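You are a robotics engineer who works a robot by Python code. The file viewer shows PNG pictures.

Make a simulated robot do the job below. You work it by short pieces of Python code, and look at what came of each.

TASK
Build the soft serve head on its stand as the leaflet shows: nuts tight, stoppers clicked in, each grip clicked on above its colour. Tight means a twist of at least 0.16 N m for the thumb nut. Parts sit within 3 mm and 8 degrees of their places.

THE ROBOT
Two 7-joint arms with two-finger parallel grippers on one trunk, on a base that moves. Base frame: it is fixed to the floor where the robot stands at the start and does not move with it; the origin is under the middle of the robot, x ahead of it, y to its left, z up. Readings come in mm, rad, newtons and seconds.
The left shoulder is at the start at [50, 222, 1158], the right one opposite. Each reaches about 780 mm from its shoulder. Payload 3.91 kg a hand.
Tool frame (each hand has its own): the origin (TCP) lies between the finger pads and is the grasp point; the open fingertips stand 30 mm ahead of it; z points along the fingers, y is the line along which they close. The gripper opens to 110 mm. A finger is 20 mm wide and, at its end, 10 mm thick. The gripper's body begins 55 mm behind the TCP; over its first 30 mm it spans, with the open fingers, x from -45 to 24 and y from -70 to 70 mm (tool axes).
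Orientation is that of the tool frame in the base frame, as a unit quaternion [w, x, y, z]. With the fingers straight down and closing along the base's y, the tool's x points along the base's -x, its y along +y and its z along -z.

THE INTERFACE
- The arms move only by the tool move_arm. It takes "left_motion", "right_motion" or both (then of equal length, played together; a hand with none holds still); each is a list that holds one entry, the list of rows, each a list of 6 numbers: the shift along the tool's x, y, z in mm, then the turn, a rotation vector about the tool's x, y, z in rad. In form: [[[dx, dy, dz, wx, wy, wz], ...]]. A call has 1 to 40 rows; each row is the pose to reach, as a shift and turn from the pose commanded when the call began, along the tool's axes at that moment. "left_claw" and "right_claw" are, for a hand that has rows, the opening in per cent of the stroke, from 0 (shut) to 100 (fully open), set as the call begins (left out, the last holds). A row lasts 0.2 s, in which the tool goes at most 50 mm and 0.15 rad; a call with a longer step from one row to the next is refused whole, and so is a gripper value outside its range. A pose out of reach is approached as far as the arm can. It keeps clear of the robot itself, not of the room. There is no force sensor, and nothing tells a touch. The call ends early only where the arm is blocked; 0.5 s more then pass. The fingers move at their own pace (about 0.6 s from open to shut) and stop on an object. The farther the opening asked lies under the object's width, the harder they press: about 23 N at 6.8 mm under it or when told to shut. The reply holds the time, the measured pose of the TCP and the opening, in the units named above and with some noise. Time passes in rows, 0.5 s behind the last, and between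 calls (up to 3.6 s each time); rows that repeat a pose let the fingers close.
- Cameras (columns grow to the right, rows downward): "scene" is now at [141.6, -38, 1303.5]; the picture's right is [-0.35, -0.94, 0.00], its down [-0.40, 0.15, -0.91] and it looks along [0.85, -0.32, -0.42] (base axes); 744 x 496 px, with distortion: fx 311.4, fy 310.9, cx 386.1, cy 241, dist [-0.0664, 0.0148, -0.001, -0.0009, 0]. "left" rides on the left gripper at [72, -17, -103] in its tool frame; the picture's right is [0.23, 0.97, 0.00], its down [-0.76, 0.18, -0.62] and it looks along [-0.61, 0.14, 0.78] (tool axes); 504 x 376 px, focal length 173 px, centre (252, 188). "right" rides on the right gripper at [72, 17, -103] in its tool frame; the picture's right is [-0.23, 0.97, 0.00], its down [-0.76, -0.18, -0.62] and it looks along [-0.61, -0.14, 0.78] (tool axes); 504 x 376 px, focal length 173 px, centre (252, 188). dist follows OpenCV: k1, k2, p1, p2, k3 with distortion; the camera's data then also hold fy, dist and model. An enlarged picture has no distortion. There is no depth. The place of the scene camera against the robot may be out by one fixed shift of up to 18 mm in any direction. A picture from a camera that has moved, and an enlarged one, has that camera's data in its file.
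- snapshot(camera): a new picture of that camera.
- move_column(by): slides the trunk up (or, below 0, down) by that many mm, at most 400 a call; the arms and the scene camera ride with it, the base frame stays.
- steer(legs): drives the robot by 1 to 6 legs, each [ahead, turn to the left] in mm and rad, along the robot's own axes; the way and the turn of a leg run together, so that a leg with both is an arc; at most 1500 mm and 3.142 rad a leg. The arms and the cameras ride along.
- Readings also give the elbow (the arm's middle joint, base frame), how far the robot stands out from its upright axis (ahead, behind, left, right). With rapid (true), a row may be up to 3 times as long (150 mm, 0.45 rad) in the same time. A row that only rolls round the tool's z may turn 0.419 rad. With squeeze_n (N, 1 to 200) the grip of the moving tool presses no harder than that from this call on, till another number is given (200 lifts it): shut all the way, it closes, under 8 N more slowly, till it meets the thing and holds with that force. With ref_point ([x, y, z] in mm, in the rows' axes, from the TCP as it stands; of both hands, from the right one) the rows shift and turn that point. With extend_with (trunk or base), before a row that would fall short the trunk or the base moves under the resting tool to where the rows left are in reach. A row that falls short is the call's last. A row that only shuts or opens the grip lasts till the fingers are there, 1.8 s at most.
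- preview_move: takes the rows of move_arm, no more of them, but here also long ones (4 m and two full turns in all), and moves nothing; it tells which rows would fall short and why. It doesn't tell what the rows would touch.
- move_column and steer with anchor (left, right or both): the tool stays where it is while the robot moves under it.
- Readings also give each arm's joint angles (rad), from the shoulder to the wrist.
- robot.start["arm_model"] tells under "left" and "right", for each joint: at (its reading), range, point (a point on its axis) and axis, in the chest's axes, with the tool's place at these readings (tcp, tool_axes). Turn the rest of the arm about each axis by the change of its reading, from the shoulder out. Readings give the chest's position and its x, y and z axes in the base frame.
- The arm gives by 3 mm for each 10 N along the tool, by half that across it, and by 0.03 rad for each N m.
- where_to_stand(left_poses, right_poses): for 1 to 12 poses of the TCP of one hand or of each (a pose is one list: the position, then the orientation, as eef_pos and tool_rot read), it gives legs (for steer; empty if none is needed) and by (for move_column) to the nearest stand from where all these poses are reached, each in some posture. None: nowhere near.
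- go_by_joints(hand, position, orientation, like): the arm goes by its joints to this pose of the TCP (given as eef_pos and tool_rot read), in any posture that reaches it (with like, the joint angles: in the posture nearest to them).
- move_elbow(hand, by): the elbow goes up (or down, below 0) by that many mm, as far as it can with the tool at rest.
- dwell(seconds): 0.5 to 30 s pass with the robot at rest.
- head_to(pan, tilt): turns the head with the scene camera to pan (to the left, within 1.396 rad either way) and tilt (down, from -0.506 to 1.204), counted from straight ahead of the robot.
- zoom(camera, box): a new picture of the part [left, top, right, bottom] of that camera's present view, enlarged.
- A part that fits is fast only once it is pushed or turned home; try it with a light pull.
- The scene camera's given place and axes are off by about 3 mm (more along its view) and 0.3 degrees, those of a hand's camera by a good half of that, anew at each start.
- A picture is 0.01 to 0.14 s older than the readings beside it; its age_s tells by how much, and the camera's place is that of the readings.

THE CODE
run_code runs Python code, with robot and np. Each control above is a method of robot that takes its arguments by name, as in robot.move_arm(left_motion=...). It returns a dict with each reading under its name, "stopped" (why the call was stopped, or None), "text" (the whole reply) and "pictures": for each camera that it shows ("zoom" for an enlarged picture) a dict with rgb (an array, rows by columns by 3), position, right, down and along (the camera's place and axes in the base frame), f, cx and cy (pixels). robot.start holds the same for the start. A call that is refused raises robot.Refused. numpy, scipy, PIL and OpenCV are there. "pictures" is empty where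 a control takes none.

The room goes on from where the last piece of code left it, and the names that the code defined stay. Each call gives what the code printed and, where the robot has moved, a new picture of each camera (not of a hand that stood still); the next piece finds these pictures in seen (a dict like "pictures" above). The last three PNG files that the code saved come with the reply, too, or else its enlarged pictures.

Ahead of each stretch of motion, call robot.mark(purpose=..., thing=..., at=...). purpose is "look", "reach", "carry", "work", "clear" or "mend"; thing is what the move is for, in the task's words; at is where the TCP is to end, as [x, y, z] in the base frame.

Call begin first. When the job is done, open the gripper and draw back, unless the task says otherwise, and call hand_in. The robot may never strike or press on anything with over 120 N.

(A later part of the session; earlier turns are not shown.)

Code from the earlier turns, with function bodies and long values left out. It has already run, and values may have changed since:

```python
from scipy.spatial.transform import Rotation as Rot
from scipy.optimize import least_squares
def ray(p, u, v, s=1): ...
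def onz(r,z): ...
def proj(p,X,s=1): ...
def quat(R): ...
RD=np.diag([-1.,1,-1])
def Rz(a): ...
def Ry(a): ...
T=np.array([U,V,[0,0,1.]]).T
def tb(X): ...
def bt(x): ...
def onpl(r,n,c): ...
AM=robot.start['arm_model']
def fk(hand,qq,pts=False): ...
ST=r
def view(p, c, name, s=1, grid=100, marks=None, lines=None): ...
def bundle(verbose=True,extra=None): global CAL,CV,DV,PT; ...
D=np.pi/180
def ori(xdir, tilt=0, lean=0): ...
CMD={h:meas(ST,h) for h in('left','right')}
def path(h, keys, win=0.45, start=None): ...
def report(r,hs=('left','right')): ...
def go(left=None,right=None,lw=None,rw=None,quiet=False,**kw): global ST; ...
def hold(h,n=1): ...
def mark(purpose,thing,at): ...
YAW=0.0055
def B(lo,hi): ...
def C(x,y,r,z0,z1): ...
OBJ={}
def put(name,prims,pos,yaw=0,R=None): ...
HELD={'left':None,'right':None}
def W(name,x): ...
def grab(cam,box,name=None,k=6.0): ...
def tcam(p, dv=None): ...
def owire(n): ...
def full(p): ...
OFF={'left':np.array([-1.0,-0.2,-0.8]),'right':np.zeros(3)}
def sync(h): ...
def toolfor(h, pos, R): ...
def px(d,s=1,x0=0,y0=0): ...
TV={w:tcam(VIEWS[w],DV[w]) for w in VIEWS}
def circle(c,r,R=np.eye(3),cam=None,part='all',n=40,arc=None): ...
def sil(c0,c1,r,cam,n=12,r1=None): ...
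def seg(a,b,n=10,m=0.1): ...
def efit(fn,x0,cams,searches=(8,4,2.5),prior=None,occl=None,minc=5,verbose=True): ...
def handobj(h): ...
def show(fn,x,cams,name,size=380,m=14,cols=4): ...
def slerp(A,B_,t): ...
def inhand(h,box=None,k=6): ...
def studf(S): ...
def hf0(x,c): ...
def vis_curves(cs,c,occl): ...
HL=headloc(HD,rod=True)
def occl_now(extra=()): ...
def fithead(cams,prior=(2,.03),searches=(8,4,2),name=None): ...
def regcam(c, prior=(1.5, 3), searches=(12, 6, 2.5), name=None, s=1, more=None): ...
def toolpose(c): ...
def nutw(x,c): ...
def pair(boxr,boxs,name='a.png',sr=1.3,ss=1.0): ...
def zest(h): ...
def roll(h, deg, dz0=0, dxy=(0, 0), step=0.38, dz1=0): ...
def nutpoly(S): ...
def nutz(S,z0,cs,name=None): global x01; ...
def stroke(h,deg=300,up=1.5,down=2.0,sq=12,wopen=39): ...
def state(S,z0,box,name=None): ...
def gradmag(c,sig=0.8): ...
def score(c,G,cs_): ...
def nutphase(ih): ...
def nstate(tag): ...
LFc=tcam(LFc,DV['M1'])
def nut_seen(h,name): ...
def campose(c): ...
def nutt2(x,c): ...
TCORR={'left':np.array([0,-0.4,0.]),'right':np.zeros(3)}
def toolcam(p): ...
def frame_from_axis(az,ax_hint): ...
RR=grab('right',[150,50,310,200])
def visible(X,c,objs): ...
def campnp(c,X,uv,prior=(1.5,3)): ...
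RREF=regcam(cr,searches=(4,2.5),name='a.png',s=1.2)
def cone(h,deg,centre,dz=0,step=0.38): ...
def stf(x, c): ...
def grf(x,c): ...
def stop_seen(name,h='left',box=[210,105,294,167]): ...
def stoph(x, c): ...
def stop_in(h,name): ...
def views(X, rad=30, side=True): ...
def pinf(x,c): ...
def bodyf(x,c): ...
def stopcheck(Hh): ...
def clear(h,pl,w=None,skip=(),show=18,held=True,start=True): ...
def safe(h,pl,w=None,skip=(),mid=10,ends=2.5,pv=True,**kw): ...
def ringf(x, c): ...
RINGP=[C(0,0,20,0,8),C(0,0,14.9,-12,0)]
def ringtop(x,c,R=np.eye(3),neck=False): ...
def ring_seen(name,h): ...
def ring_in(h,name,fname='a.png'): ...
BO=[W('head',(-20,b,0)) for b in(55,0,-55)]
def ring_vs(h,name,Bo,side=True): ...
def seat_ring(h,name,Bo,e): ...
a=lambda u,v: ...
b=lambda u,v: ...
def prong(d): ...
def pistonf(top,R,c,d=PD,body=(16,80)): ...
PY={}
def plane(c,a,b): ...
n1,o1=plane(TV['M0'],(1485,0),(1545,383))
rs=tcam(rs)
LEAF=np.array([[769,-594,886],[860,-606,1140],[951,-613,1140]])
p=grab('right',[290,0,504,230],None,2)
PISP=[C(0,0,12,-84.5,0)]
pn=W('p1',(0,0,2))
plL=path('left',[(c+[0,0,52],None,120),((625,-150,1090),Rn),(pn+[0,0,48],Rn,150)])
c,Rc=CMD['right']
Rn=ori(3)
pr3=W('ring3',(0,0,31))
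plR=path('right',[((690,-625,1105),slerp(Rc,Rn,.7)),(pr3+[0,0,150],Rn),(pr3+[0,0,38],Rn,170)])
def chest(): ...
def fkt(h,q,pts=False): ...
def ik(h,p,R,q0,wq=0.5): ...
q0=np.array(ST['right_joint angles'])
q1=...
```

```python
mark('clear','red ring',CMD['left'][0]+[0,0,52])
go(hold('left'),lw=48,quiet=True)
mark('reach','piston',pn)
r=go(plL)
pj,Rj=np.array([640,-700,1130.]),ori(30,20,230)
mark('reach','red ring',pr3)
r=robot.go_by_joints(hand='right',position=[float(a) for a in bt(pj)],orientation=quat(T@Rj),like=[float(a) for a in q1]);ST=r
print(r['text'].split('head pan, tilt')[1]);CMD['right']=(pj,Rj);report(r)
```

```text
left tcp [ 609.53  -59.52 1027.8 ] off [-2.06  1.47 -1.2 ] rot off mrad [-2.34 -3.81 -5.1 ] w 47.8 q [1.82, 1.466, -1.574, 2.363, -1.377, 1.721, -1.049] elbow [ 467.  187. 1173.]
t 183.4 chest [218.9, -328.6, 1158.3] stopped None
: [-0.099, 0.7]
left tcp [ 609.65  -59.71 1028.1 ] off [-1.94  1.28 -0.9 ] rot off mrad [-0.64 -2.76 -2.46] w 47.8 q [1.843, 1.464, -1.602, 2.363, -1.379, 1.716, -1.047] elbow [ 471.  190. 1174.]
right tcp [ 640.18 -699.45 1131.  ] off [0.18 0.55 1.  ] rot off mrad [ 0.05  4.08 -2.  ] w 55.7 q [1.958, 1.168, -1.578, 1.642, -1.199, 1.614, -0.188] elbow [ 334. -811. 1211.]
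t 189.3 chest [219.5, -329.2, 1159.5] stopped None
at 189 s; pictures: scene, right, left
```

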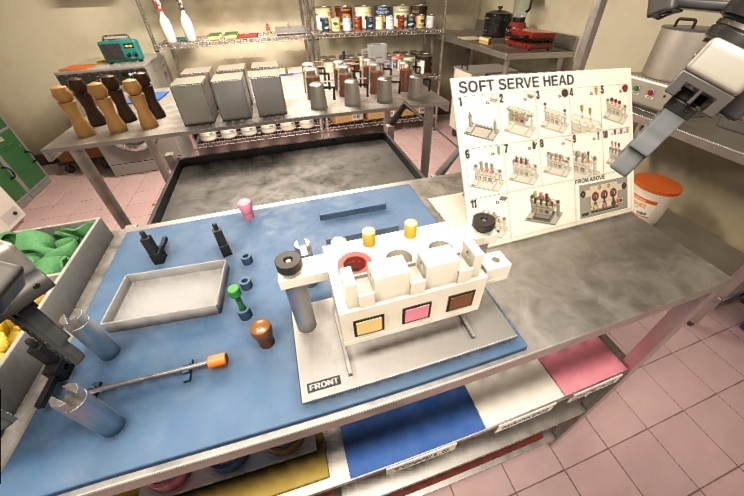

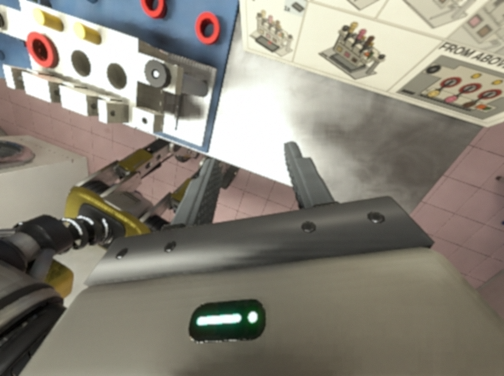

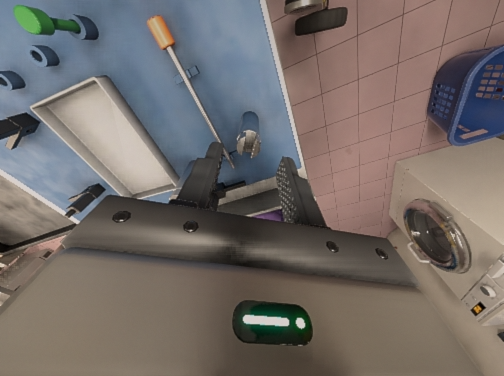

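```python
def nudge_in_cam(c0,c1):
    R=np.array([c0['right'],c0['down'],c0['along']]).T;R1=np.array([c1['right'],c1['down'],c1['along']]).T
    return np.r_[R.T@(c1['position']-c0['position']),Rot.from_matrix(R.T@R1).as_rotvec()*1e3]
c0=tcam(grab('right',[0,15,230,145],None,4));c1=regcam(c0,searches=(10,5,2.5),name='b.png',s=1)
print(nudge_in_cam(c0,c1),nudge_in_cam(tcam(RR),RREF))
c,Rc=CMD['right'];Rn=ori(3)
plR=path('right',[(pr3+[-5,-3,160],Rn),(pr3+[0,0,115],Rn),(pr3+[0,0,38],Rn,170)])
safe('right',plR,54,mid=8);clear('right',path('right',[(pr3,Rn,80)],start=plR[-1]),54)
r=go(right=plR,rw=54);d=ring_seen('ring3','right')
```

```text
efit [-0.21  0.14  1.27  3.72 -0.08  3.74] n [177] inl 0.91
[-0.43  0.59 -1.06  0.53 -1.82 -4.93] [-1.39 -1.5  -0.17  1.35  0.29 -2.47]
clear right 11 rows; leaflet 16.5@10[95, 44, -88]
clear right 5 rows; ring3 7.1@4[2, -27, 24]; head 9.7@4[-45, -70, -55]; table 12.0@4[-8, 27, 30]; leaflet 15.3@4[70, 44, -88]
right tcp [ 773.08 -534.24  974.  ] off [ 0.71 -0.7  -1.  ] rot off mrad [-2.37  3.79 -1.39] w 53.6 q [1.721, 0.38, -1.81, 1.194, -1.372, 1.457, 0.524] elbow [ 521. -674. 1198.]
t 192.0 chest [219.7, -330.2, 1156.4] stopped None
efit [ 773.39 -535.4 ] n [110] inl 0.52
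part minus hand [ 0.38 -1.73] hand by cam [ 0.64 -0.13 -1.74]
at 192 s; pictures: scene, right, b.png, a.png
```

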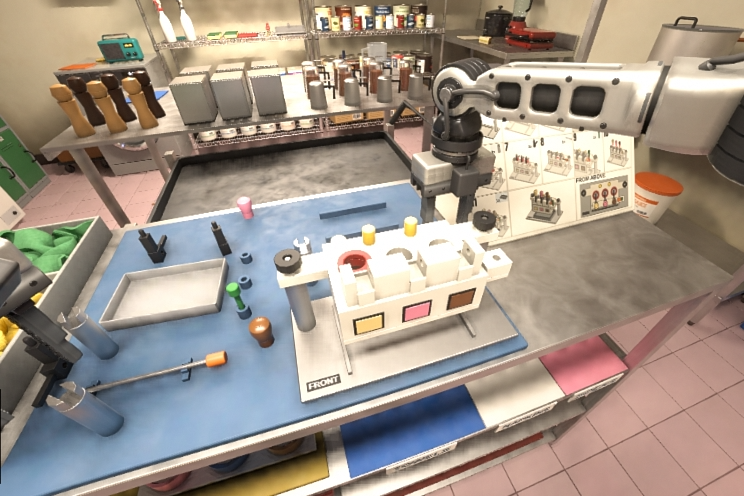

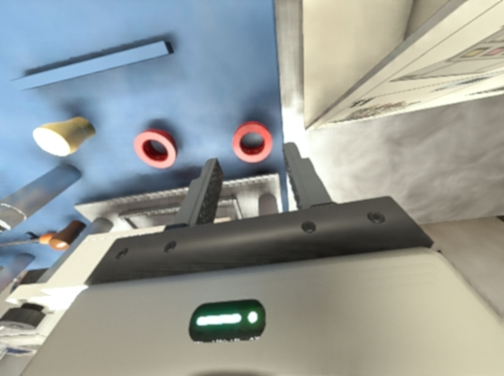

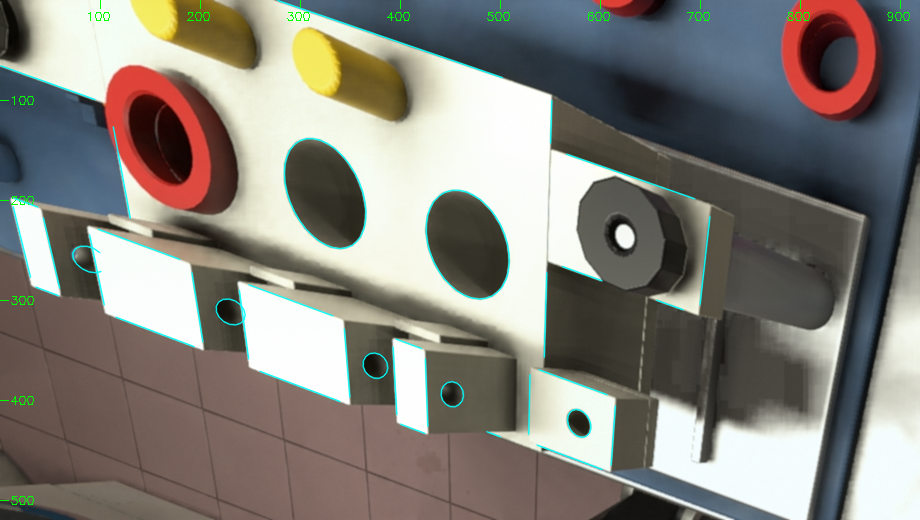

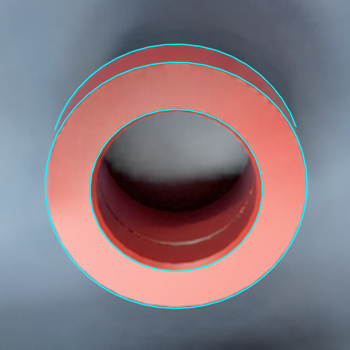

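```python
c,Rc=CMD['right']
r=go(right=path('right',[(c+[0,-.6,-12],None,70),(c+[0,-.6,-37.3],None,70)]))
r=go(right=hold('right'),rw=0)
x=ring_in('right','ring3')
```

```text
right tcp [ 773.28 -532.8   938.3 ] off [0.91 1.34 0.6 ] rot off mrad [-2.37  3.79 -1.39] w 53.6 q [1.658, 0.375, -1.831, 1.187, -1.407, 1.396, 0.525] elbow [ 525. -672. 1177.]
t 193.2 chest [219.8, -330.2, 1156.4] stopped None
right tcp [ 773.15 -532.61  938.2 ] off [0.79 1.53 0.5 ] rot off mrad [-2.37  3.79 -1.39] w 38.7 q [1.658, 0.375, -1.831, 1.187, -1.407, 1.396, 0.525] elbow [ 525. -672. 1177.]
t 194.2 chest [219.7, -330.2, 1156.4] stopped None
efit [-0.75  0.67 24.66  0.01] n [107] inl 0.83
at 194 s; pictures: scene, right, a.png
```

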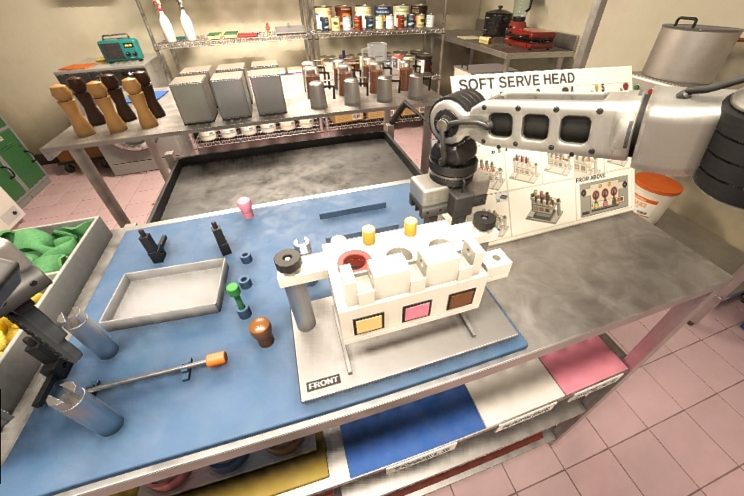

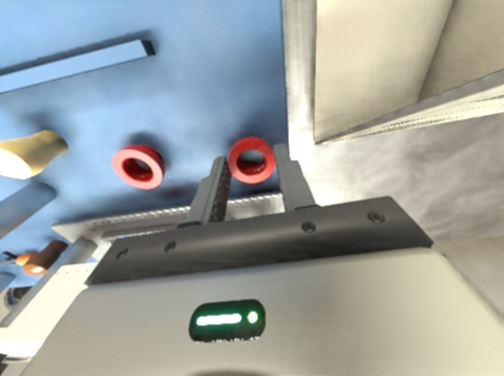

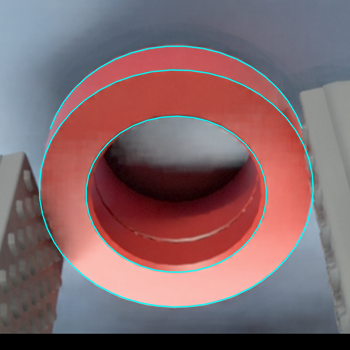

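```python
TCORR['right']=np.array([0,-0.67,0.]);TCORR['left']=np.array([0,-0.25,0.])
HELD['right']=('ring3',RD,np.array([x[0],0,x[2]+7.9]));OFF['right']=np.array([0.5,0.3,0.3])
p1,Rs=toolfor('right',BO[2]+[0,0,16],Rz(YAW+np.pi));c,Rc=CMD['right'];print(Rs[:,0])
pl=path('right',[(c+[0,0,150],None,200),(p1+[8,-3,36],Rs),(p1,Rs,90)])
safe('right',pl,40,mid=8)
mark('carry','red ring',p1)
r=go(right=pl);sync('right')
e=ring_vs('right','ring3',BO[2],side=False)
```

```text
[1.   0.01 0.  ]
clear right 11 rows; ring3>head 3.7@10[12, -7, 45]; ring3>table 7.3@0[-16, 0, 45]; head 9.7@0[-45, -70, -55]; leaflet 15.0@0[79, 44, -88]; ring3>st1 17.6@9[15, -13, 33]
right tcp [ 663.98 -471.15 1061.2 ] off [-0.32 -0.73  0.07] rot off mrad [-2.14  1.85  6.24] w 38.7 q [1.957, 0.501, -1.745, 1.723, -1.236, 1.539, 0.967] elbow [ 487. -700. 1255.]
t 196.7 chest [220.0, -329.8, 1156.7] stopped None
register: few points 1
efit [-0.01 -0.23 -1.29  0.44 -0.09 -0.11] n [245] inl 0.93
efit [-0.03 -0.58  1.58  2.44  2.95  3.47] n [124] inl 0.92
by hand cam [-1.44 -0.75 18.12]
efit [ 662.27 -470.79 1038.25    0.01    0.  ] n [74, 97] inl 0.89
vs bore [-1.77 -0.67 17.48] lean deg [0.36 0.01]
at 197 s; pictures: scene, right, b.png
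```

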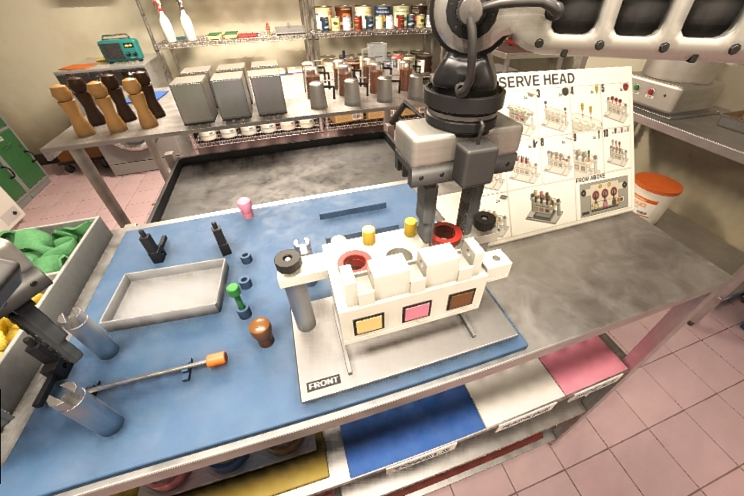

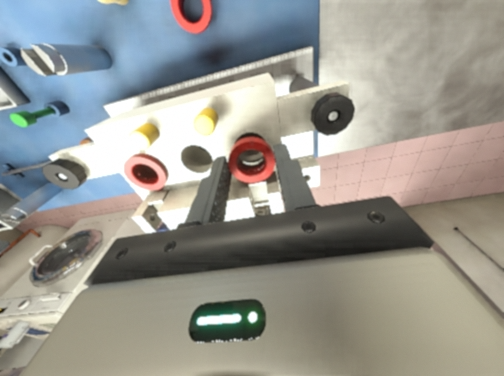

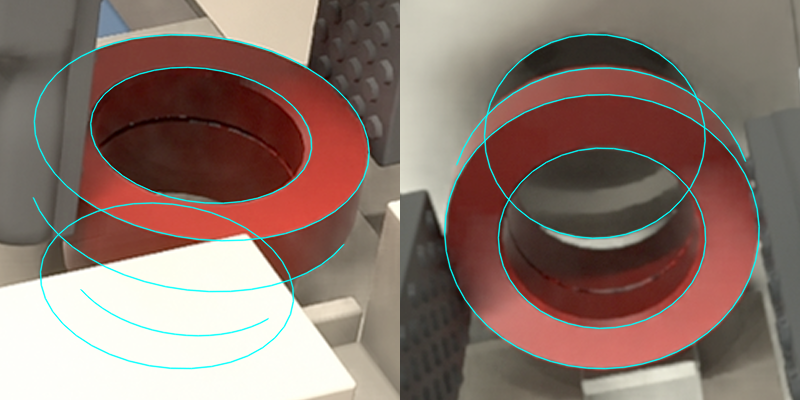

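```python
def seat_ring(h,name,Bo,e):
    c,Rc=CMD[h];o0_=zest(h)[2]-c[2]
    r=go(**{h:path(h,[(c+[-e[0],-e[1],-2],None,14),(c+[-e[0],-e[1],-(e[2]-6)],None,25)])},quiet=True);o1=zest(h)[2]-CMD[h][0][2]
    assert o1-o0_<1.8,'resists'
    c,Rc=CMD[h];r=go(**{h:path(h,[(c+[0,0,-7],None,20)])});zest(h)
    return ring_vs(h,name,Bo,side=False)
e=seat_ring('right','ring3',BO[2],e)
```

```text
off by reading [-0.32 -0.73  0.07] cam [-0.62  0.67  0.67] fk [-0.89 -0.67  1.37]
off by reading [ 0.06 -0.19 -0.35] cam [ 1.64 -0.16 -0.05] fk [-0.1  -0.45 -0.56]
right tcp [ 665.8  -469.68 1045.2 ] off [-0.28  0.07  2.55] rot off mrad [ 0.    0.   -3.74] w 38.7 q [1.923, 0.497, -1.761, 1.728, -1.267, 1.506, 0.981] elbow [ 491. -699. 1247.]
t 199.2 chest [219.5, -329.8, 1156.7] stopped None
off by reading [-0.28  0.07  2.55] cam [ 1.34 -0.91  1.65] fk [-0.47  0.08  1.85]
register: few points 0
efit [-0.39 -0.28 -1.1   0.48 -0.24 -0.06] n [245] inl 0.93
efit [-1.46  0.56  2.64  8.07  0.74  0.55] n [42] inl 0.96
by hand cam [1.4  0.46 1.52]
efit [ 664.95 -469.59 1021.31    0.02    0.  ] n [43, 97] inl 0.93
vs bore [0.9  0.54 0.54] lean deg [1.12 0.18]
at 199 s; pictures: scene, right, b.png
```

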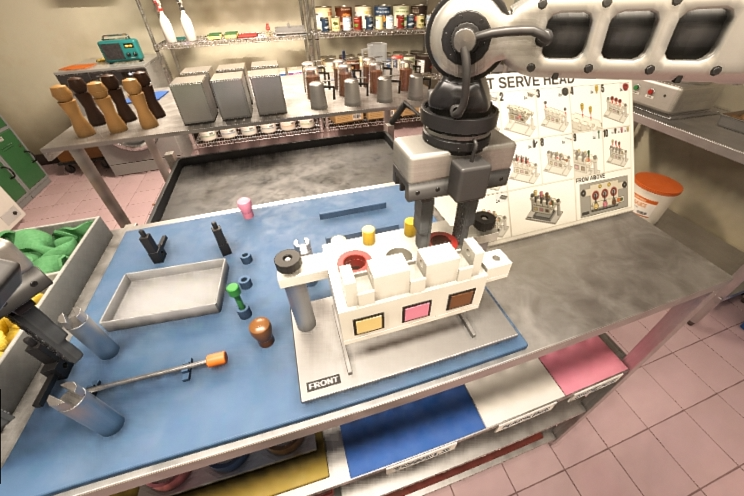

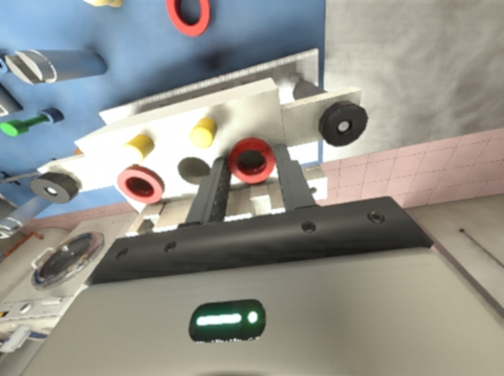

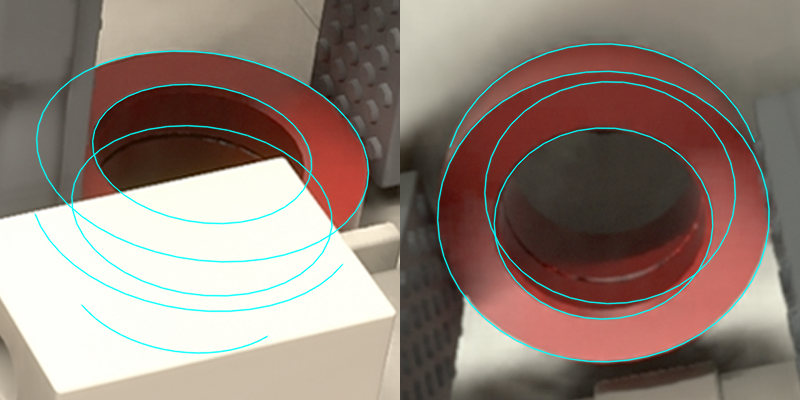

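```python
put('ring3',RINGP,BO[2]+[.6,.4,0]);HELD['right']=None
c,Rc=CMD['right'];Rn=ori(0);pr2=W('ring2',(0,0,30))+[0,-.3,0]
pl=path('right',[(c+[0,0,48],None,130),(pr2+[-3,-3,160],Rn),(pr2+[0,0,110],Rn),(pr2+[0,0,38],Rn,170)])
safe('right',pl,52,mid=8,ends=2);clear('right',path('right',[(pr2,Rn,80)],start=pl[-1]),52)
mark('clear','red ring',c+[0,0,48])
go(right=hold('right'),rw=52,quiet=True)
mark('reach','last red ring',pr2)
r=go(right=pl);d=ring_seen('ring2','right')
```

```text
clear right 11 rows; head 5.0@0[8, -36, 30]; ring3 6.0@0[-2, -26, 30]; st1 15.6@2[8, -26, 30]
clear right 5 rows; ring2 5.8@4[-2, -26, 24]; table 11.0@4[-8, 26, 30]
right tcp [ 781.25 -435.35  974.1 ] off [-1.42 -1.16  0.1 ] rot off mrad [-1.99 -0.14  2.94] w 51.7 q [1.71, 0.136, -1.801, 1.082, -1.349, 1.452, 0.705] elbow [ 551. -606. 1194.]
t 202.4 chest [219.9, -329.8, 1156.7] stopped None
efit [ 784.84 -435.35] n [110] inl 0.79
part minus hand [ 1.78 -0.27] hand by cam [ 0.38 -0.89 -0.85]
at 202 s; pictures: scene, right, a.png
```

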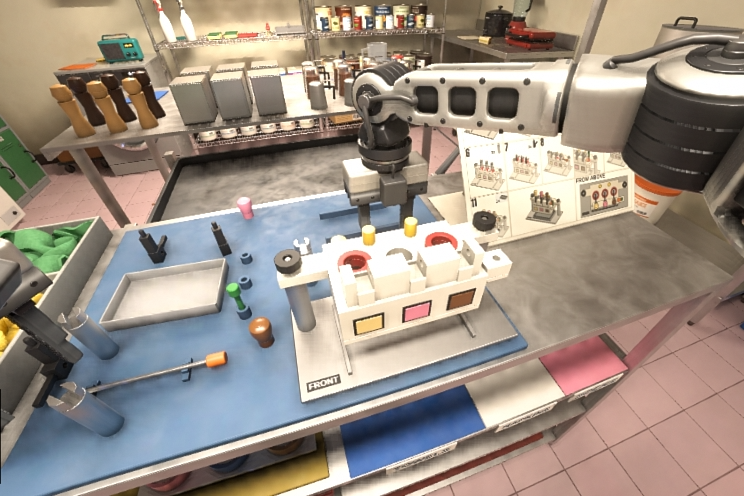

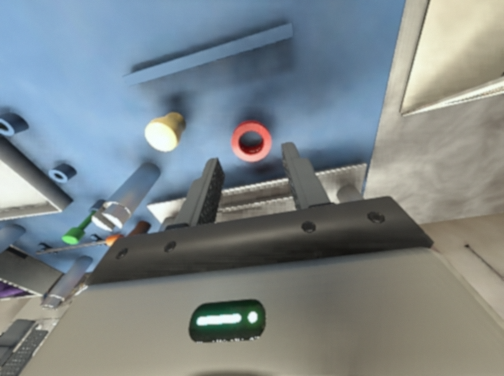

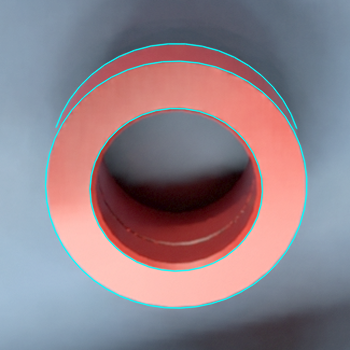

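```python
VVAN=tcam(grab('right',[125,100,209,162]))
c,Rc=CMD['right']
r=go(right=path('right',[(c+[d[0],d[1],-12],None,70),(c+[d[0],d[1],-37.3],None,70)]),quiet=True)
r=go(right=hold('right'),rw=0)
x=ring_in('right','ring2');OFF['right']=np.array([-0.8,-0.3,0.5])
p1,Rs=toolfor('right',BO[1]+[0,0,17],Rz(YAW+np.pi));c,Rc=CMD['right']
pl=path('right',[(c+[0,0,160],None,200),(p1+[8,0,38],Rs),(p1,Rs,90)])
safe('right',pl,40,mid=8)
mark('carry','last red ring',p1)
r=go(right=pl);sync('right')
e=ring_vs('right','ring2',BO[1],side=False)
```

```text
right tcp [ 785.77 -435.13  935.8 ] off [ 1.31 -0.67 -0.9 ] rot off mrad [-1.99 -0.14  2.94] w 38.2 q [1.642, 0.115, -1.827, 1.044, -1.384, 1.395, 0.691] elbow [ 556. -601. 1169.]
t 204.7 chest [219.9, -329.8, 1156.7] stopped None
efit [-3.    0.01 22.55  0.01] n [108] inl 0.87
clear right 11 rows; ring2>head 4.5@10[10, -7, 42]; ring2>table 8.8@0[-18, 0, 42]; ring1 9.6@10[-2, -30, 30]; ring3 10.3@10[-2, 30, 30]; st2 14.4@9[10, -25, 24]; st1 14.6@9[10, 30, 24]; ring2>st1 15.8@7[1, 14, 42]; ring2>st2 16.0@9[12, -13, 30]; ring2>ring1 16.1@10[-4, -20, 30]; head 16.9@10[8, -30, 30]; ring2>ring3 17.2@10[-4, 20, 30]
right tcp [ 667.91 -415.47 1060.  ] off [ 0.54 -0.67  0.1 ] rot off mrad [-1.99 -0.15 -5.73] w 38.2 q [1.937, 0.342, -1.717, 1.651, -1.229, 1.529, 1.065] elbow [ 514. -657. 1256.]
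t 207.2 chest [220.5, -329.9, 1154.9] stopped None
register: few points 1
efit [ 0.12 -0.27 -2.14 -0.18  0.05  0.46] n [146] inl 0.89
efit [-1.57  0.53  2.98  2.57 -2.68  3.66] n [81] inl 0.92
by hand cam [ 1.81 -0.44 18.72]
efit [ 664.97 -415.57 1038.88    0.     -0.  ] n [90, 95] inl 0.87
vs bore [ 1.4  -0.45 18.03] lean deg [ 0.22 -0.02]
at 207 s; pictures: scene, right, a.png, b.png
```

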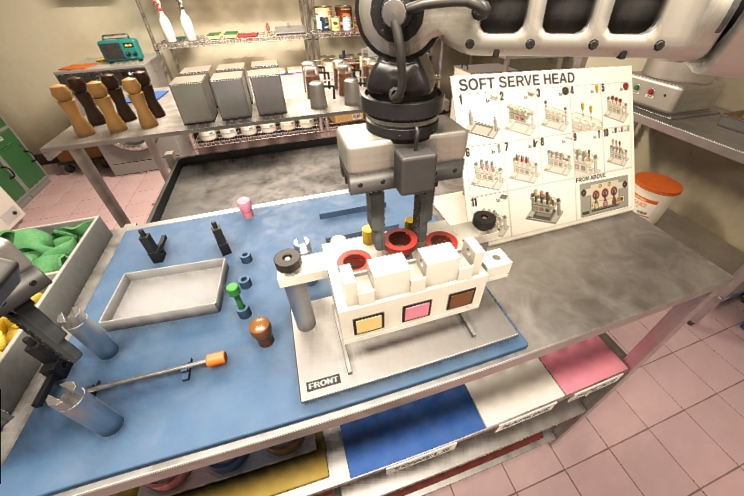

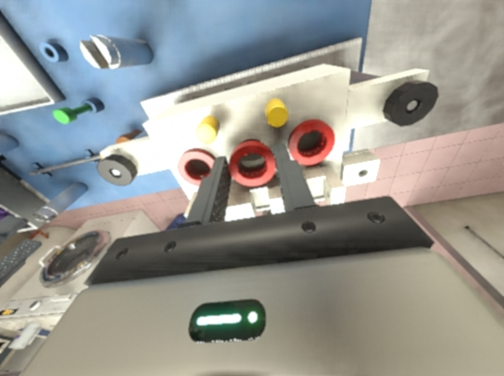

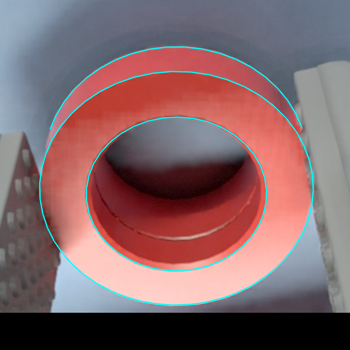

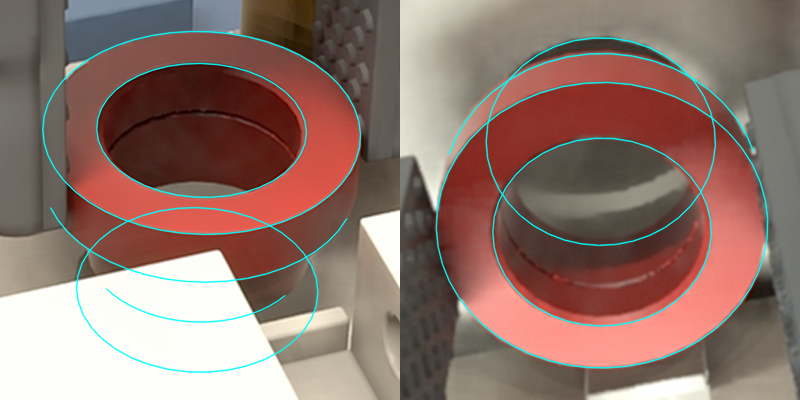

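```python
e=seat_ring('right','ring2',BO[1],e)
```

```text
off by reading [ 0.54 -0.67  0.1 ] cam [ 2.24 -0.49 -0.54] fk [ 1.19 -1.71 -1.07]
off by reading [0.12 0.34 0.63] cam [ 1.89 -0.31  0.59] fk [-0.18  0.31  0.54]
right tcp [ 666.31 -415.59 1042.8 ] off [ 0.34 -1.24  1.93] rot off mrad [-1.7  -4.13 -5.73] w 38.2 q [1.918, 0.344, -1.749, 1.682, -1.257, 1.482, 1.084] elbow [ 514. -660. 1254.]
t 209.4 chest [220.1, -329.0, 1157.7] stopped None
off by reading [ 0.34 -1.24  1.93] cam [-0.31 -0.01  2.91] fk [ 0.21 -0.26  1.68]
register: few points 1
efit [-0.09 -0.28 -0.22  0.23 -0.85  0.18] n [229] inl 0.93
efit [ 0.51  0.58  0.43  0.69 -0.81  3.56] n [91] inl 0.87
by hand cam [-0.39  0.33  0.8 ]
efit [ 662.93 -414.69 1021.18   -0.     -0.  ] n [54, 98] inl 0.91
vs bore [-0.64  0.43  0.32] lean deg [-0.14 -0.09]
at 209 s; pictures: scene, right, b.png
```

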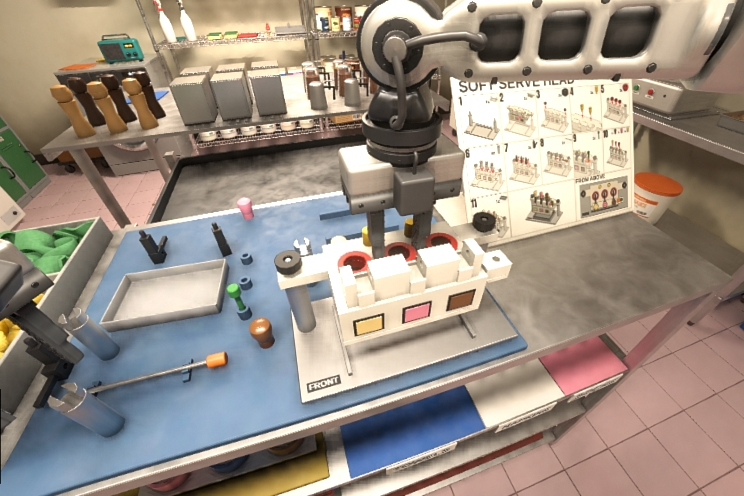

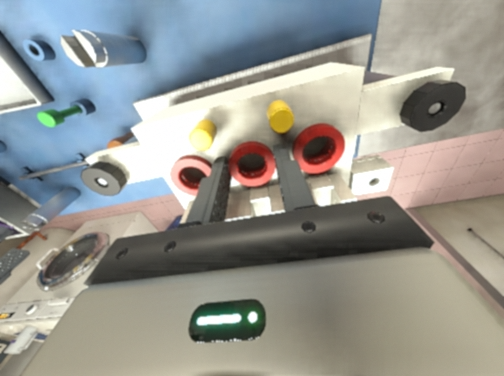

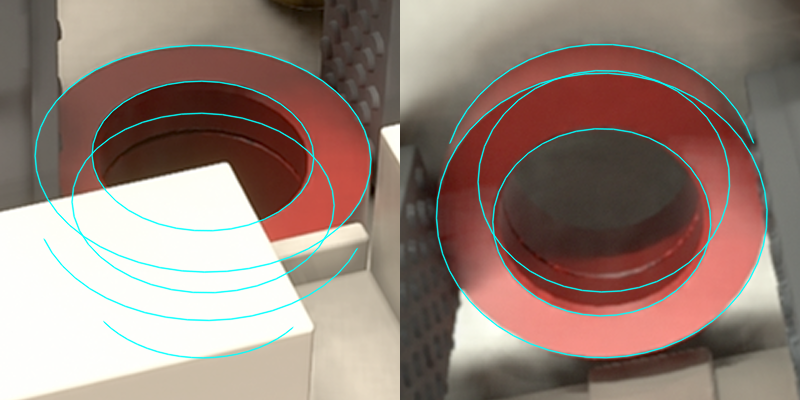

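```python
put('ring2',RINGP,BO[1]+[-.6,.4,0]);HELD['right']=None
c,Rc=CMD['right'];Ro=ori(0,68,270);po=np.array([658,-690,1082.])
plR=path('right',[(c+[0,0,50],None,130),((662,-520,1115),slerp(Rc,Ro,.35)),(po,Ro)])
safe('right',plR,44.5,mid=8,ends=1)
def piston_seen(name,h='left'):
    c=tcam(grab(h,[210,105,294,167]));o=OBJ[name];G=gradmag(c,1.2);y0=PY[name][3]
    fn=lambda x,cc:pistonf(np.array([x[0],x[1],979.]),Rz(x[2]),cc,dict(s=5,r=11.6,h=13),body=(16,60))
    best=max((score(c,G,fn([o['t'][0]+a,o['t'][1]+b,y0],c)),a,b) for a in np.arange(-4,4.1,.5) for b in np.arange(-4,4.1,.5))
    x=efit(fn,[*(o['t'][:2]+best[1:]),y0],[c],(4,2));show(fn,x,[c],'a.png',350,30);p,R=toolpose(c)
    print('part minus hand',x[:2]-p[:2],'slot',x[2]/D,'hand by cam',p-CMD[h][0]);return x[:2]-p[:2]
d=piston_seen('p1')
VROD=tcam(grab('left',[135,5,245,175],None,5));VGR=tcam(grab('left',[5,0,110,100],None,5))
```

```text
clear right 13 rows; ring1 1.0@0[-2, -32, 30]; ring2 1.9@0[-2, 22, 30]; ring3 3.1@0[-2, 32, 30]; head 4.0@0[8, -32, 30]; st2 15.7@0[10, -27, 16]; st1 15.9@0[10, 27, 16]
Traceback (most recent call last):
  File "code100", line 5, in <module>
    safe('right',plR,44.5,mid=8,ends=1)
    ~~~~^^^^^^^^^^^^^^^^^^^^^^^^^^^^^^^
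  File "code80", line 26, in safe
    assert d>=lim,('too close',k,d,i)
           ^^^^^^
AssertionError: ('too close', 'ring1', np.float64(0.9650903021428832), 0)
at 209 s; pictures: none, as the robot has not moved
```

```python
safe('right',plR,43,mid=8,ends=1)
def piston_seen(name,h='left'):
    c=tcam(grab(h,[210,105,294,167]));o=OBJ[name];G=gradmag(c,1.2);y0=PY[name][3]
    fn=lambda x,cc:pistonf(np.array([x[0],x[1],979.]),Rz(x[2]),cc,dict(s=5,r=11.6,h=13),body=(16,60))
    best=max((score(c,G,fn([o['t'][0]+a,o['t'][1]+b,y0],c)),a,b) for a in np.arange(-4,4.1,.5) for b in np.arange(-4,4.1,.5))
    x=efit(fn,[*(o['t'][:2]+best[1:]),y0],[c],(4,2));show(fn,x,[c],'a.png',350,30);p,R=toolpose(c)
    print('part minus hand',x[:2]-p[:2],'slot',x[2]/D,'hand by cam',p-CMD[h][0]);return x[:2]-p[:2]
mark('clear','last red ring',po)
go(right=hold('right'),rw=43,quiet=True)
r=go(right=plR)
d=piston_seen('p1')
VROD=tcam(grab('left',[135,5,245,175],None,5));VGR=tcam(grab('left',[5,0,110,100],None,5))
RR=grab('right',[130,20,400,170]);cr=tcam(RR)
view(cr,full(cr),'b.png',0.9,lines=vis_curves([a@OBJ['head']['R'].T+OBJ['head']['t'] for a in HL],cr,occl_now()))
```

```text
clear right 13 rows; ring2 1.2@0[-2, 22, 30]; ring1 1.7@0[-2, -32, 30]; ring3 3.9@0[-2, 32, 30]; head 4.0@0[8, -32, 30]; st2 15.7@0[10, -26, 16]; st1 15.9@1[10, 26, 24]
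right tcp [ 656.21 -690.54 1083.9 ] off [-1.79 -0.54  1.9 ] rot off mrad [ 0.36 -0.89  0.77] w 43.3 q [1.484, 1.051, -1.433, 1.103, -0.45, 1.733, -0.024] elbow [ 379. -800. 1144.]
t 213.0 chest [220.4, -329.5, 1156.2] stopped None
efit [612.21 -62.3    0.98] n [113] inl 0.66
part minus hand [ 2.05 -2.57] slot 56.04436406666105 hand by cam [-1.43  1.26 -1.23]
at 213 s; pictures: scene, right, a.png, b.png
```

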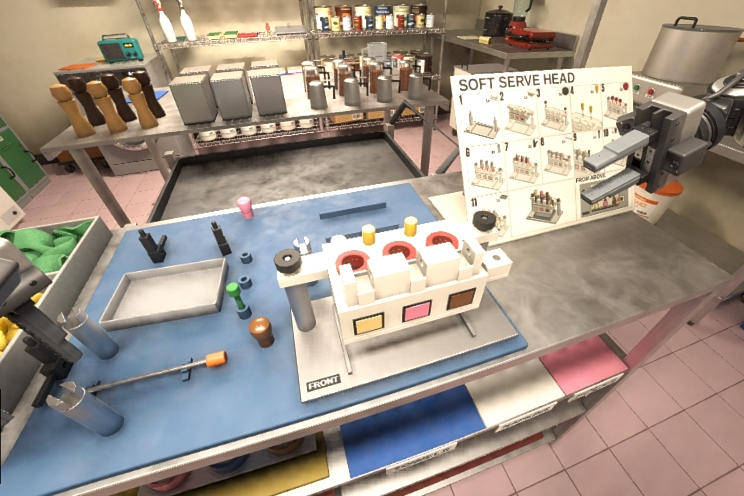

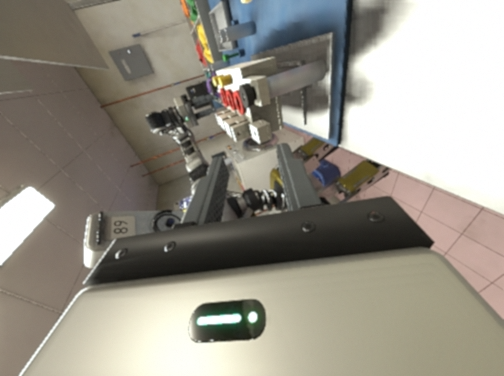

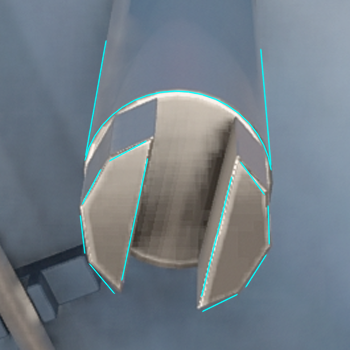

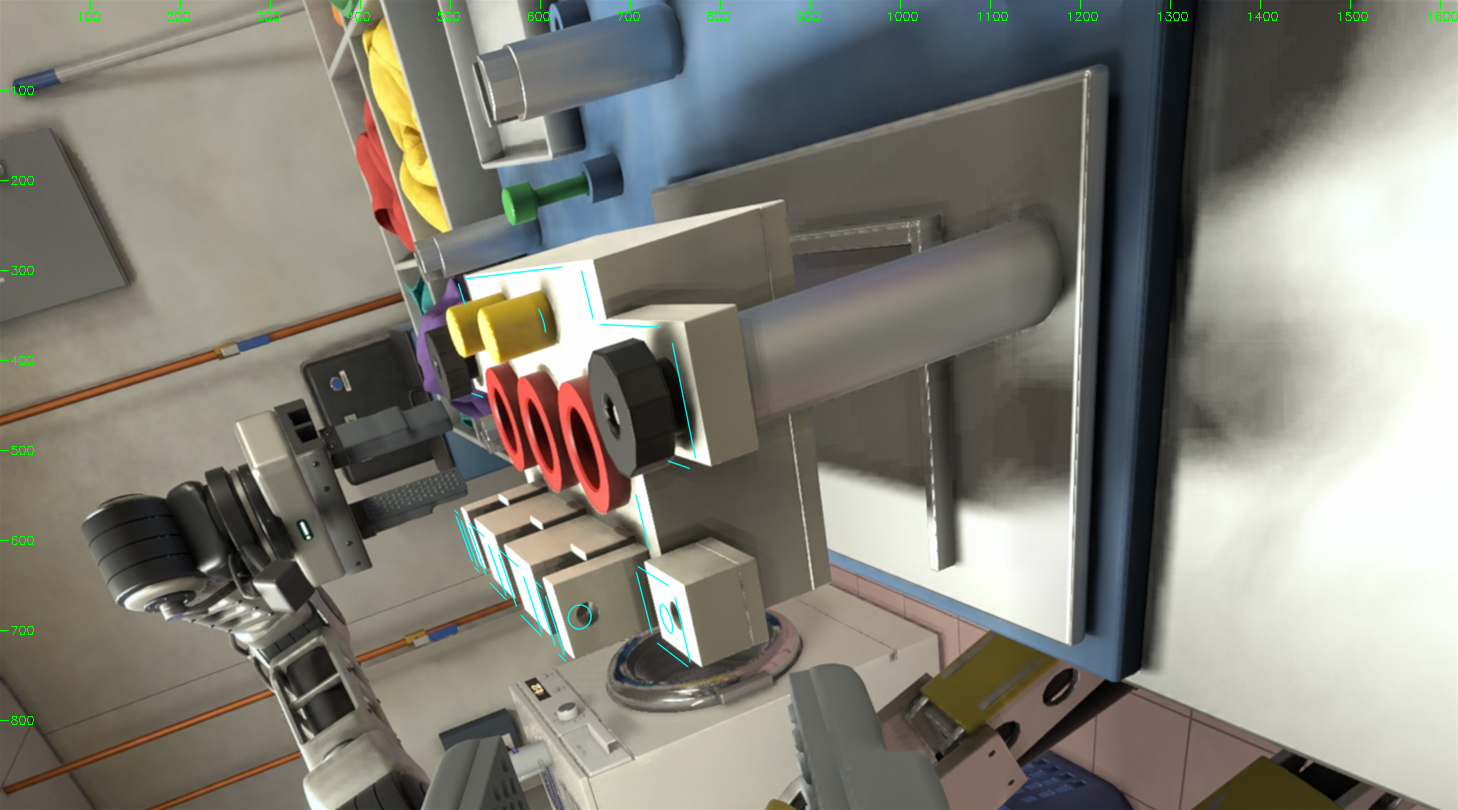

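```python
Xs=np.array([W('head',a) for a in[(30.1,-85,0),(16,-141,0),(-16,-141,0),(-50,-118,6),(-76,-118,6),(-63.1,-75,26),(-50,-75,34.9),(-76,-75,34.9),(16,-141,-13)]]+[tb(PT['gFR'])])
uv=np.array(list(px(dict(enumerate([(593,259),(686,320),(710,465),(685,588),(702,665),(585,614),(553,585),(573,657),(736,304),(938,571)])),0.9).values()))
cr=campnp(cr,Xs,uv,(2,4))
# more edges of the head for registration
HL+= [seg((30.1,-85,-1),(30.1,-85,-57),10),seg((16,-141,0),(16,-141,-13),4),seg((-16,-141,0),(-16,-141,-13),4),seg((-76,-75,0),(-76,-75,34.9),6),seg((-50,-75,0),(-50,-75,34.9),6),seg((-80,85,0),(-80,85,-57),8),seg((-80,-85,-25),(-80,-85,-57),6)]
RREF=regcam(cr,searches=(4,2.5))
cs,_=views(BO[1]+[0,0,15],side=False)
RPOS=[]
for k,Bo in zip(('ring1','ring2','ring3'),BO):
    fn=lambda x,c:ringtop(x,c)[:2]
    x=efit(fn,OBJ[k]['t']+[0,0,7.9],[cs,RREF],(5,2.5),prior=[1,1,.3],occl=['head','nut1','st1','st2']);print(k,x-[0,0,7.9]-Bo);put(k,RINGP,x-[0,0,7.9]);RPOS.append(x)
Lr=sum([ringtop(x,cs)[:2] for x in RPOS],[])
view(RREF,[450,200,950,760],'a.png',1.4,lines=vis_curves([a@OBJ['head']['R'].T+OBJ['head']['t'] for a in HL]+Lr,RREF,occl_now()))
view(cs,full(cs),'b.png',0.9,lines=vis_curves(Lr,cs,['head']))
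```

```text
campnp [-1.35  2.08  3.81 -0.52 -7.17 -0.74] [ 0.4 -0.7 -1.   0.4  2.3  0.9 -1.  -3.9  0.1  1.9  3.9 -0.6 -0.9 -0.9  2.2  2.1 -1.  -0.  -0.3 -0.2]
efit [ 0.63 -0.44 -0.09  0.39 -0.6   2.06] n [261] inl 0.80
register: few points 1
efit [-0.17  0.11 -2.06 -0.51 -0.57 -0.58] n [239] inl 0.93
efit [ 662.52 -359.88 1021.04] n [34, 87] inl 0.66
ring1 [-0.57  0.25  0.11]
efit [ 662.92 -414.72 1021.15] n [65, 79] inl 0.85
ring2 [-0.65  0.4   0.29]
efit [ 664.77 -470.65 1021.12] n [56, 82] inl 0.95
ring3 [ 0.73 -0.52  0.35]
at 213 s; pictures: a.png, b.png
```

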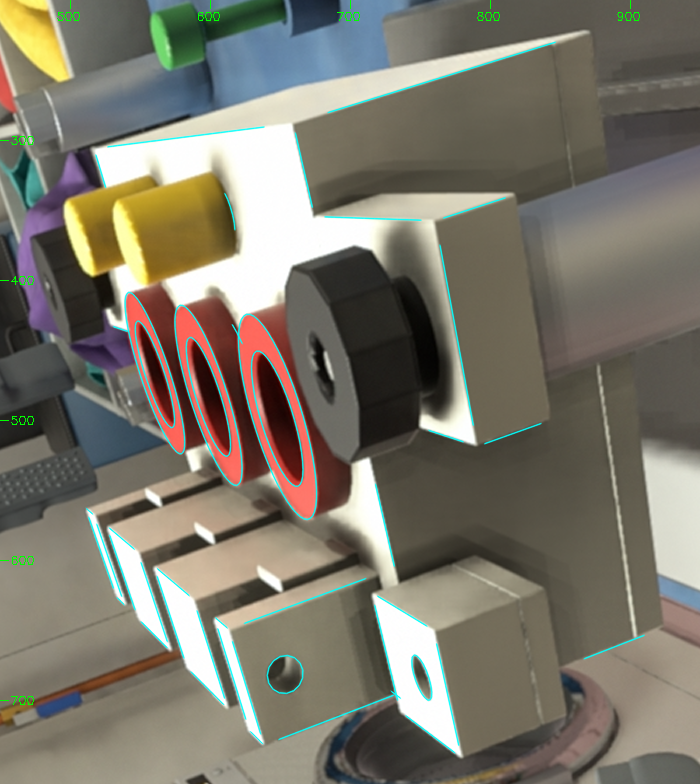

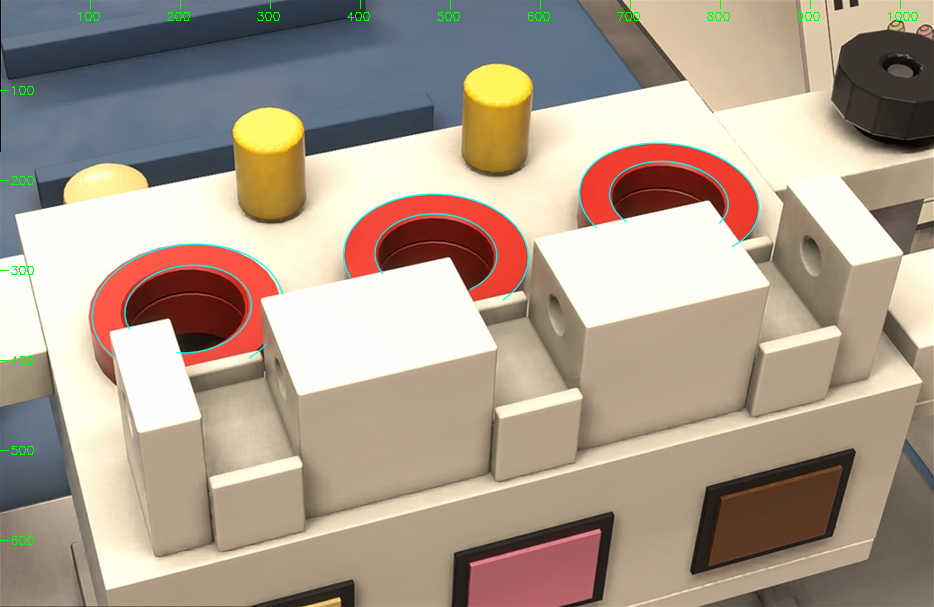

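```python
def piston_in(h,name):
    ih=inhand(h,[210,140,294,202]);G=gradmag(ih,1.2)
    fn=lambda x,c:pistonf(np.array(x[:3]),RD@Rz(x[3]),c,dict(s=5,r=11.6,h=13),body=None)
    best=max((score(ih,G,fn([a,0,z,y*D],ih)),a,z,y) for a in np.arange(-3,3,.4) for z in np.arange(-2,5,.5) for y in(-3,0,3))
    x=efit(fn,[best[1],0,best[2],best[3]*D],[ih],(4,2),prior=[2,.5,1,.1]);show(fn,x,[ih],'a.png',350,30)
    HELD[h]=(name,RD@Rz(x[3]),np.array([x[0],x[1],x[2]]));print('slot in hand deg',x[3]/D);return x
def piston_vs(name,Rp,h='left'):
    cs,cr=views(Rp+[0,0,35],rad=40)
    def fn(x,c):
        R=Rot.from_rotvec([x[3],x[4],0]).as_matrix();b=x[:3]
        return sil(b+R[:,2]*4,b+R[:,2]*52,12,c,24)+[circle(b+R[:,2]*1.0,11.2,R,c,'near',arc=1.0)]
    o=OBJ[name];x0=o['t']-o['R'][:,2]*84.5
    x=efit(fn,[*x0,0,0],[cs,cr],(12,6,2.5),prior=[2,2,1.5,.02,.02],occl=['head',handobj(h)]+[k for k in PY if k!=name]);print('vs ring',x[:3]-Rp,'lean deg',x[3:]/D)
    show(lambda x,c:fn(x,c)+[circle(Rp,13.2)],x,[cs,cr],'b.png',500,20);return x[:3]-Rp,x[3:]
c,Rc=CMD['left']
r=go(path('left',[(c+[d[0],d[1]+.3,-12],None,70),(c+[d[0],d[1]+.3,-47],None,80)]),lw=40,quiet=True)
r=go(hold('left'),lw=0)
x=piston_in('left','p1');OFF['left']=np.array([0.5,1.2,1.0])
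p1,Rs=toolfor('left',RPOS[0]+[0,0,84.5+5],Rz(YAW));c,Rc=CMD['left'];print(p1,Rs[:,0])
pl=path('left',[(c+[0,0,90],None,170),((640,-220,1150),slerp(Rc,Rs,.7)),(p1+[0,12,32],Rs),(p1,Rs,100)])
safe('left',pl,24,mid=8)
mark('carry','piston',p1)
r=go(pl);sync('left')
e,ln=piston_vs('p1',RPOS[0])
```

```text
left tcp [614.09 -62.52 982.4 ] off [0.44 0.74 0.4 ] rot off mrad [-3.4  -2.12 -2.46] w 23.5 q [1.73, 1.464, -1.669, 2.37, -1.515, 1.599, -1.052] elbow [ 469.  186. 1160.]
t 215.0 chest [220.4, -329.5, 1156.2] stopped None
efit [ 1.08 -0.16  3.22 -0.  ] n [78] inl 0.74
slot in hand deg -0.11177432128809661
[ 663.1  -360.9  1112.76] [-1.   -0.01  0.  ]
clear left 15 rows; p1>ring1 3.9@14[-11, 0, 88]; p1>table 7.0@0[-11, 0, 88]; p1>head 12.0@14[-9, 6, 88]
left tcp [ 661.7 -361.  1112.3] off [-1.4  -0.1  -0.46] rot off mrad [ 0.15 -1.99  4.29] w 23.1 q [1.897, 0.305, -1.496, 1.628, -1.25, 1.723, -1.562] elbow [ 641.  -78. 1253.]
t 218.4 chest [221.4, -329.8, 1158.1] stopped None
efit [-0.5  -0.16  0.04  0.5  -0.83 -0.1 ] n [247] inl 0.94
efit [ 0.38  0.03  0.04 -1.93  1.63  0.66] n [210] inl 0.77
efit [ 660.5  -358.76 1022.18    0.02   -0.  ] n [51, 63] inl 0.92
vs ring [-2.02  1.12  1.14] lean deg [ 1.09 -0.14]
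at 218 s; pictures: scene, left, a.png, b.png
```

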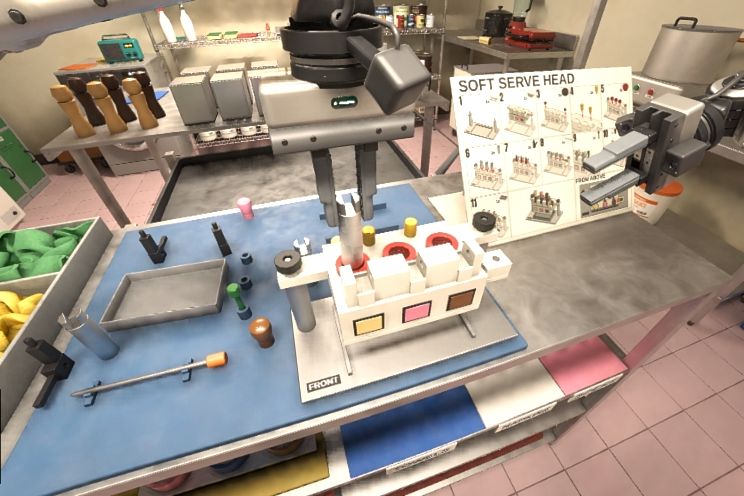

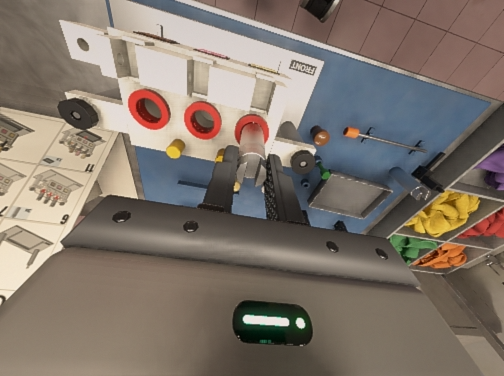

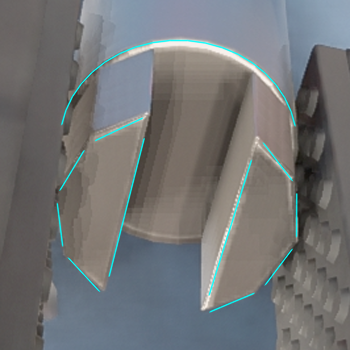

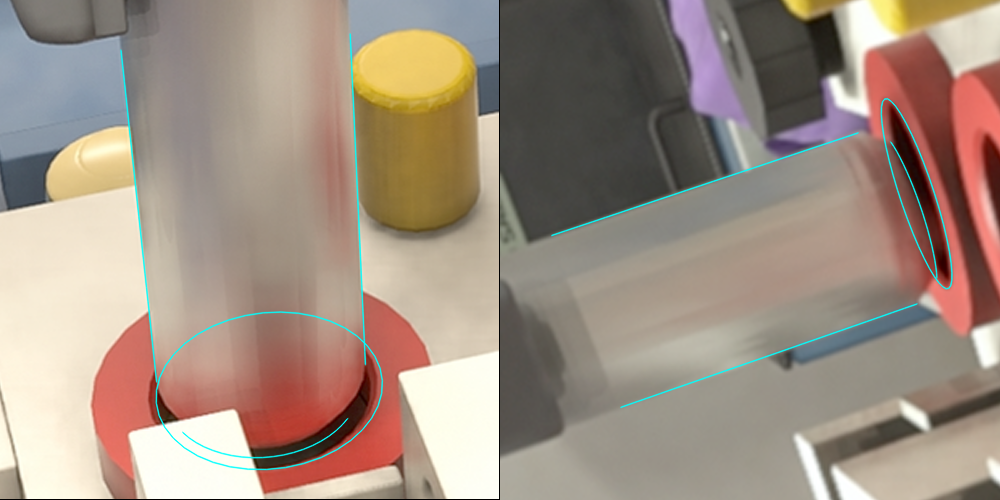

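```python
c,Rc=CMD['left'];o0_=zest('left')[2]-c[2]
r=go(path('left',[(c+[1.9,-.9,-1.5],None,12),(c+[1.9,-.9,-13],None,25)]),quiet=True);o1=zest('left')[2]-CMD['left'][0][2]
assert o1-o0_<2
c,Rc=CMD['left'];r=go(path('left',[(c+[0.2,-.2,-34],None,50)]));z=zest('left')
print('piston foot over head top',z[2]-HELD['left'][2][2]-84.5-1013,'tips',z[2]-29.5-1013)
```

```text
off by reading [-1.4  -0.1  -0.46] cam [-1.15  0.04 -2.11] fk [-0.09  0.73 -1.16]
off by reading [-0.05  1.36  0.04] cam [ 0.01  0.05 -2.41] fk [ 1.35  0.49 -0.55]
left tcp [ 665.45 -361.08 1066.4 ] off [0.25 0.92 0.64] rot off mrad [ 2.14 -1.85  4.29] w 23.1 q [1.819, 0.318, -1.545, 1.676, -1.328, 1.651, -1.55] elbow [ 649.  -77. 1230.]
t 221.5 chest [221.4, -329.8, 1158.1] stopped None
off by reading [0.25 0.92 0.64] cam [-0.83 -0.14 -1.79] fk [1.53 1.27 0.76]
piston foot over head top -35.088387835444564 tips 23.129401537776175
at 222 s; pictures: scene, left
```

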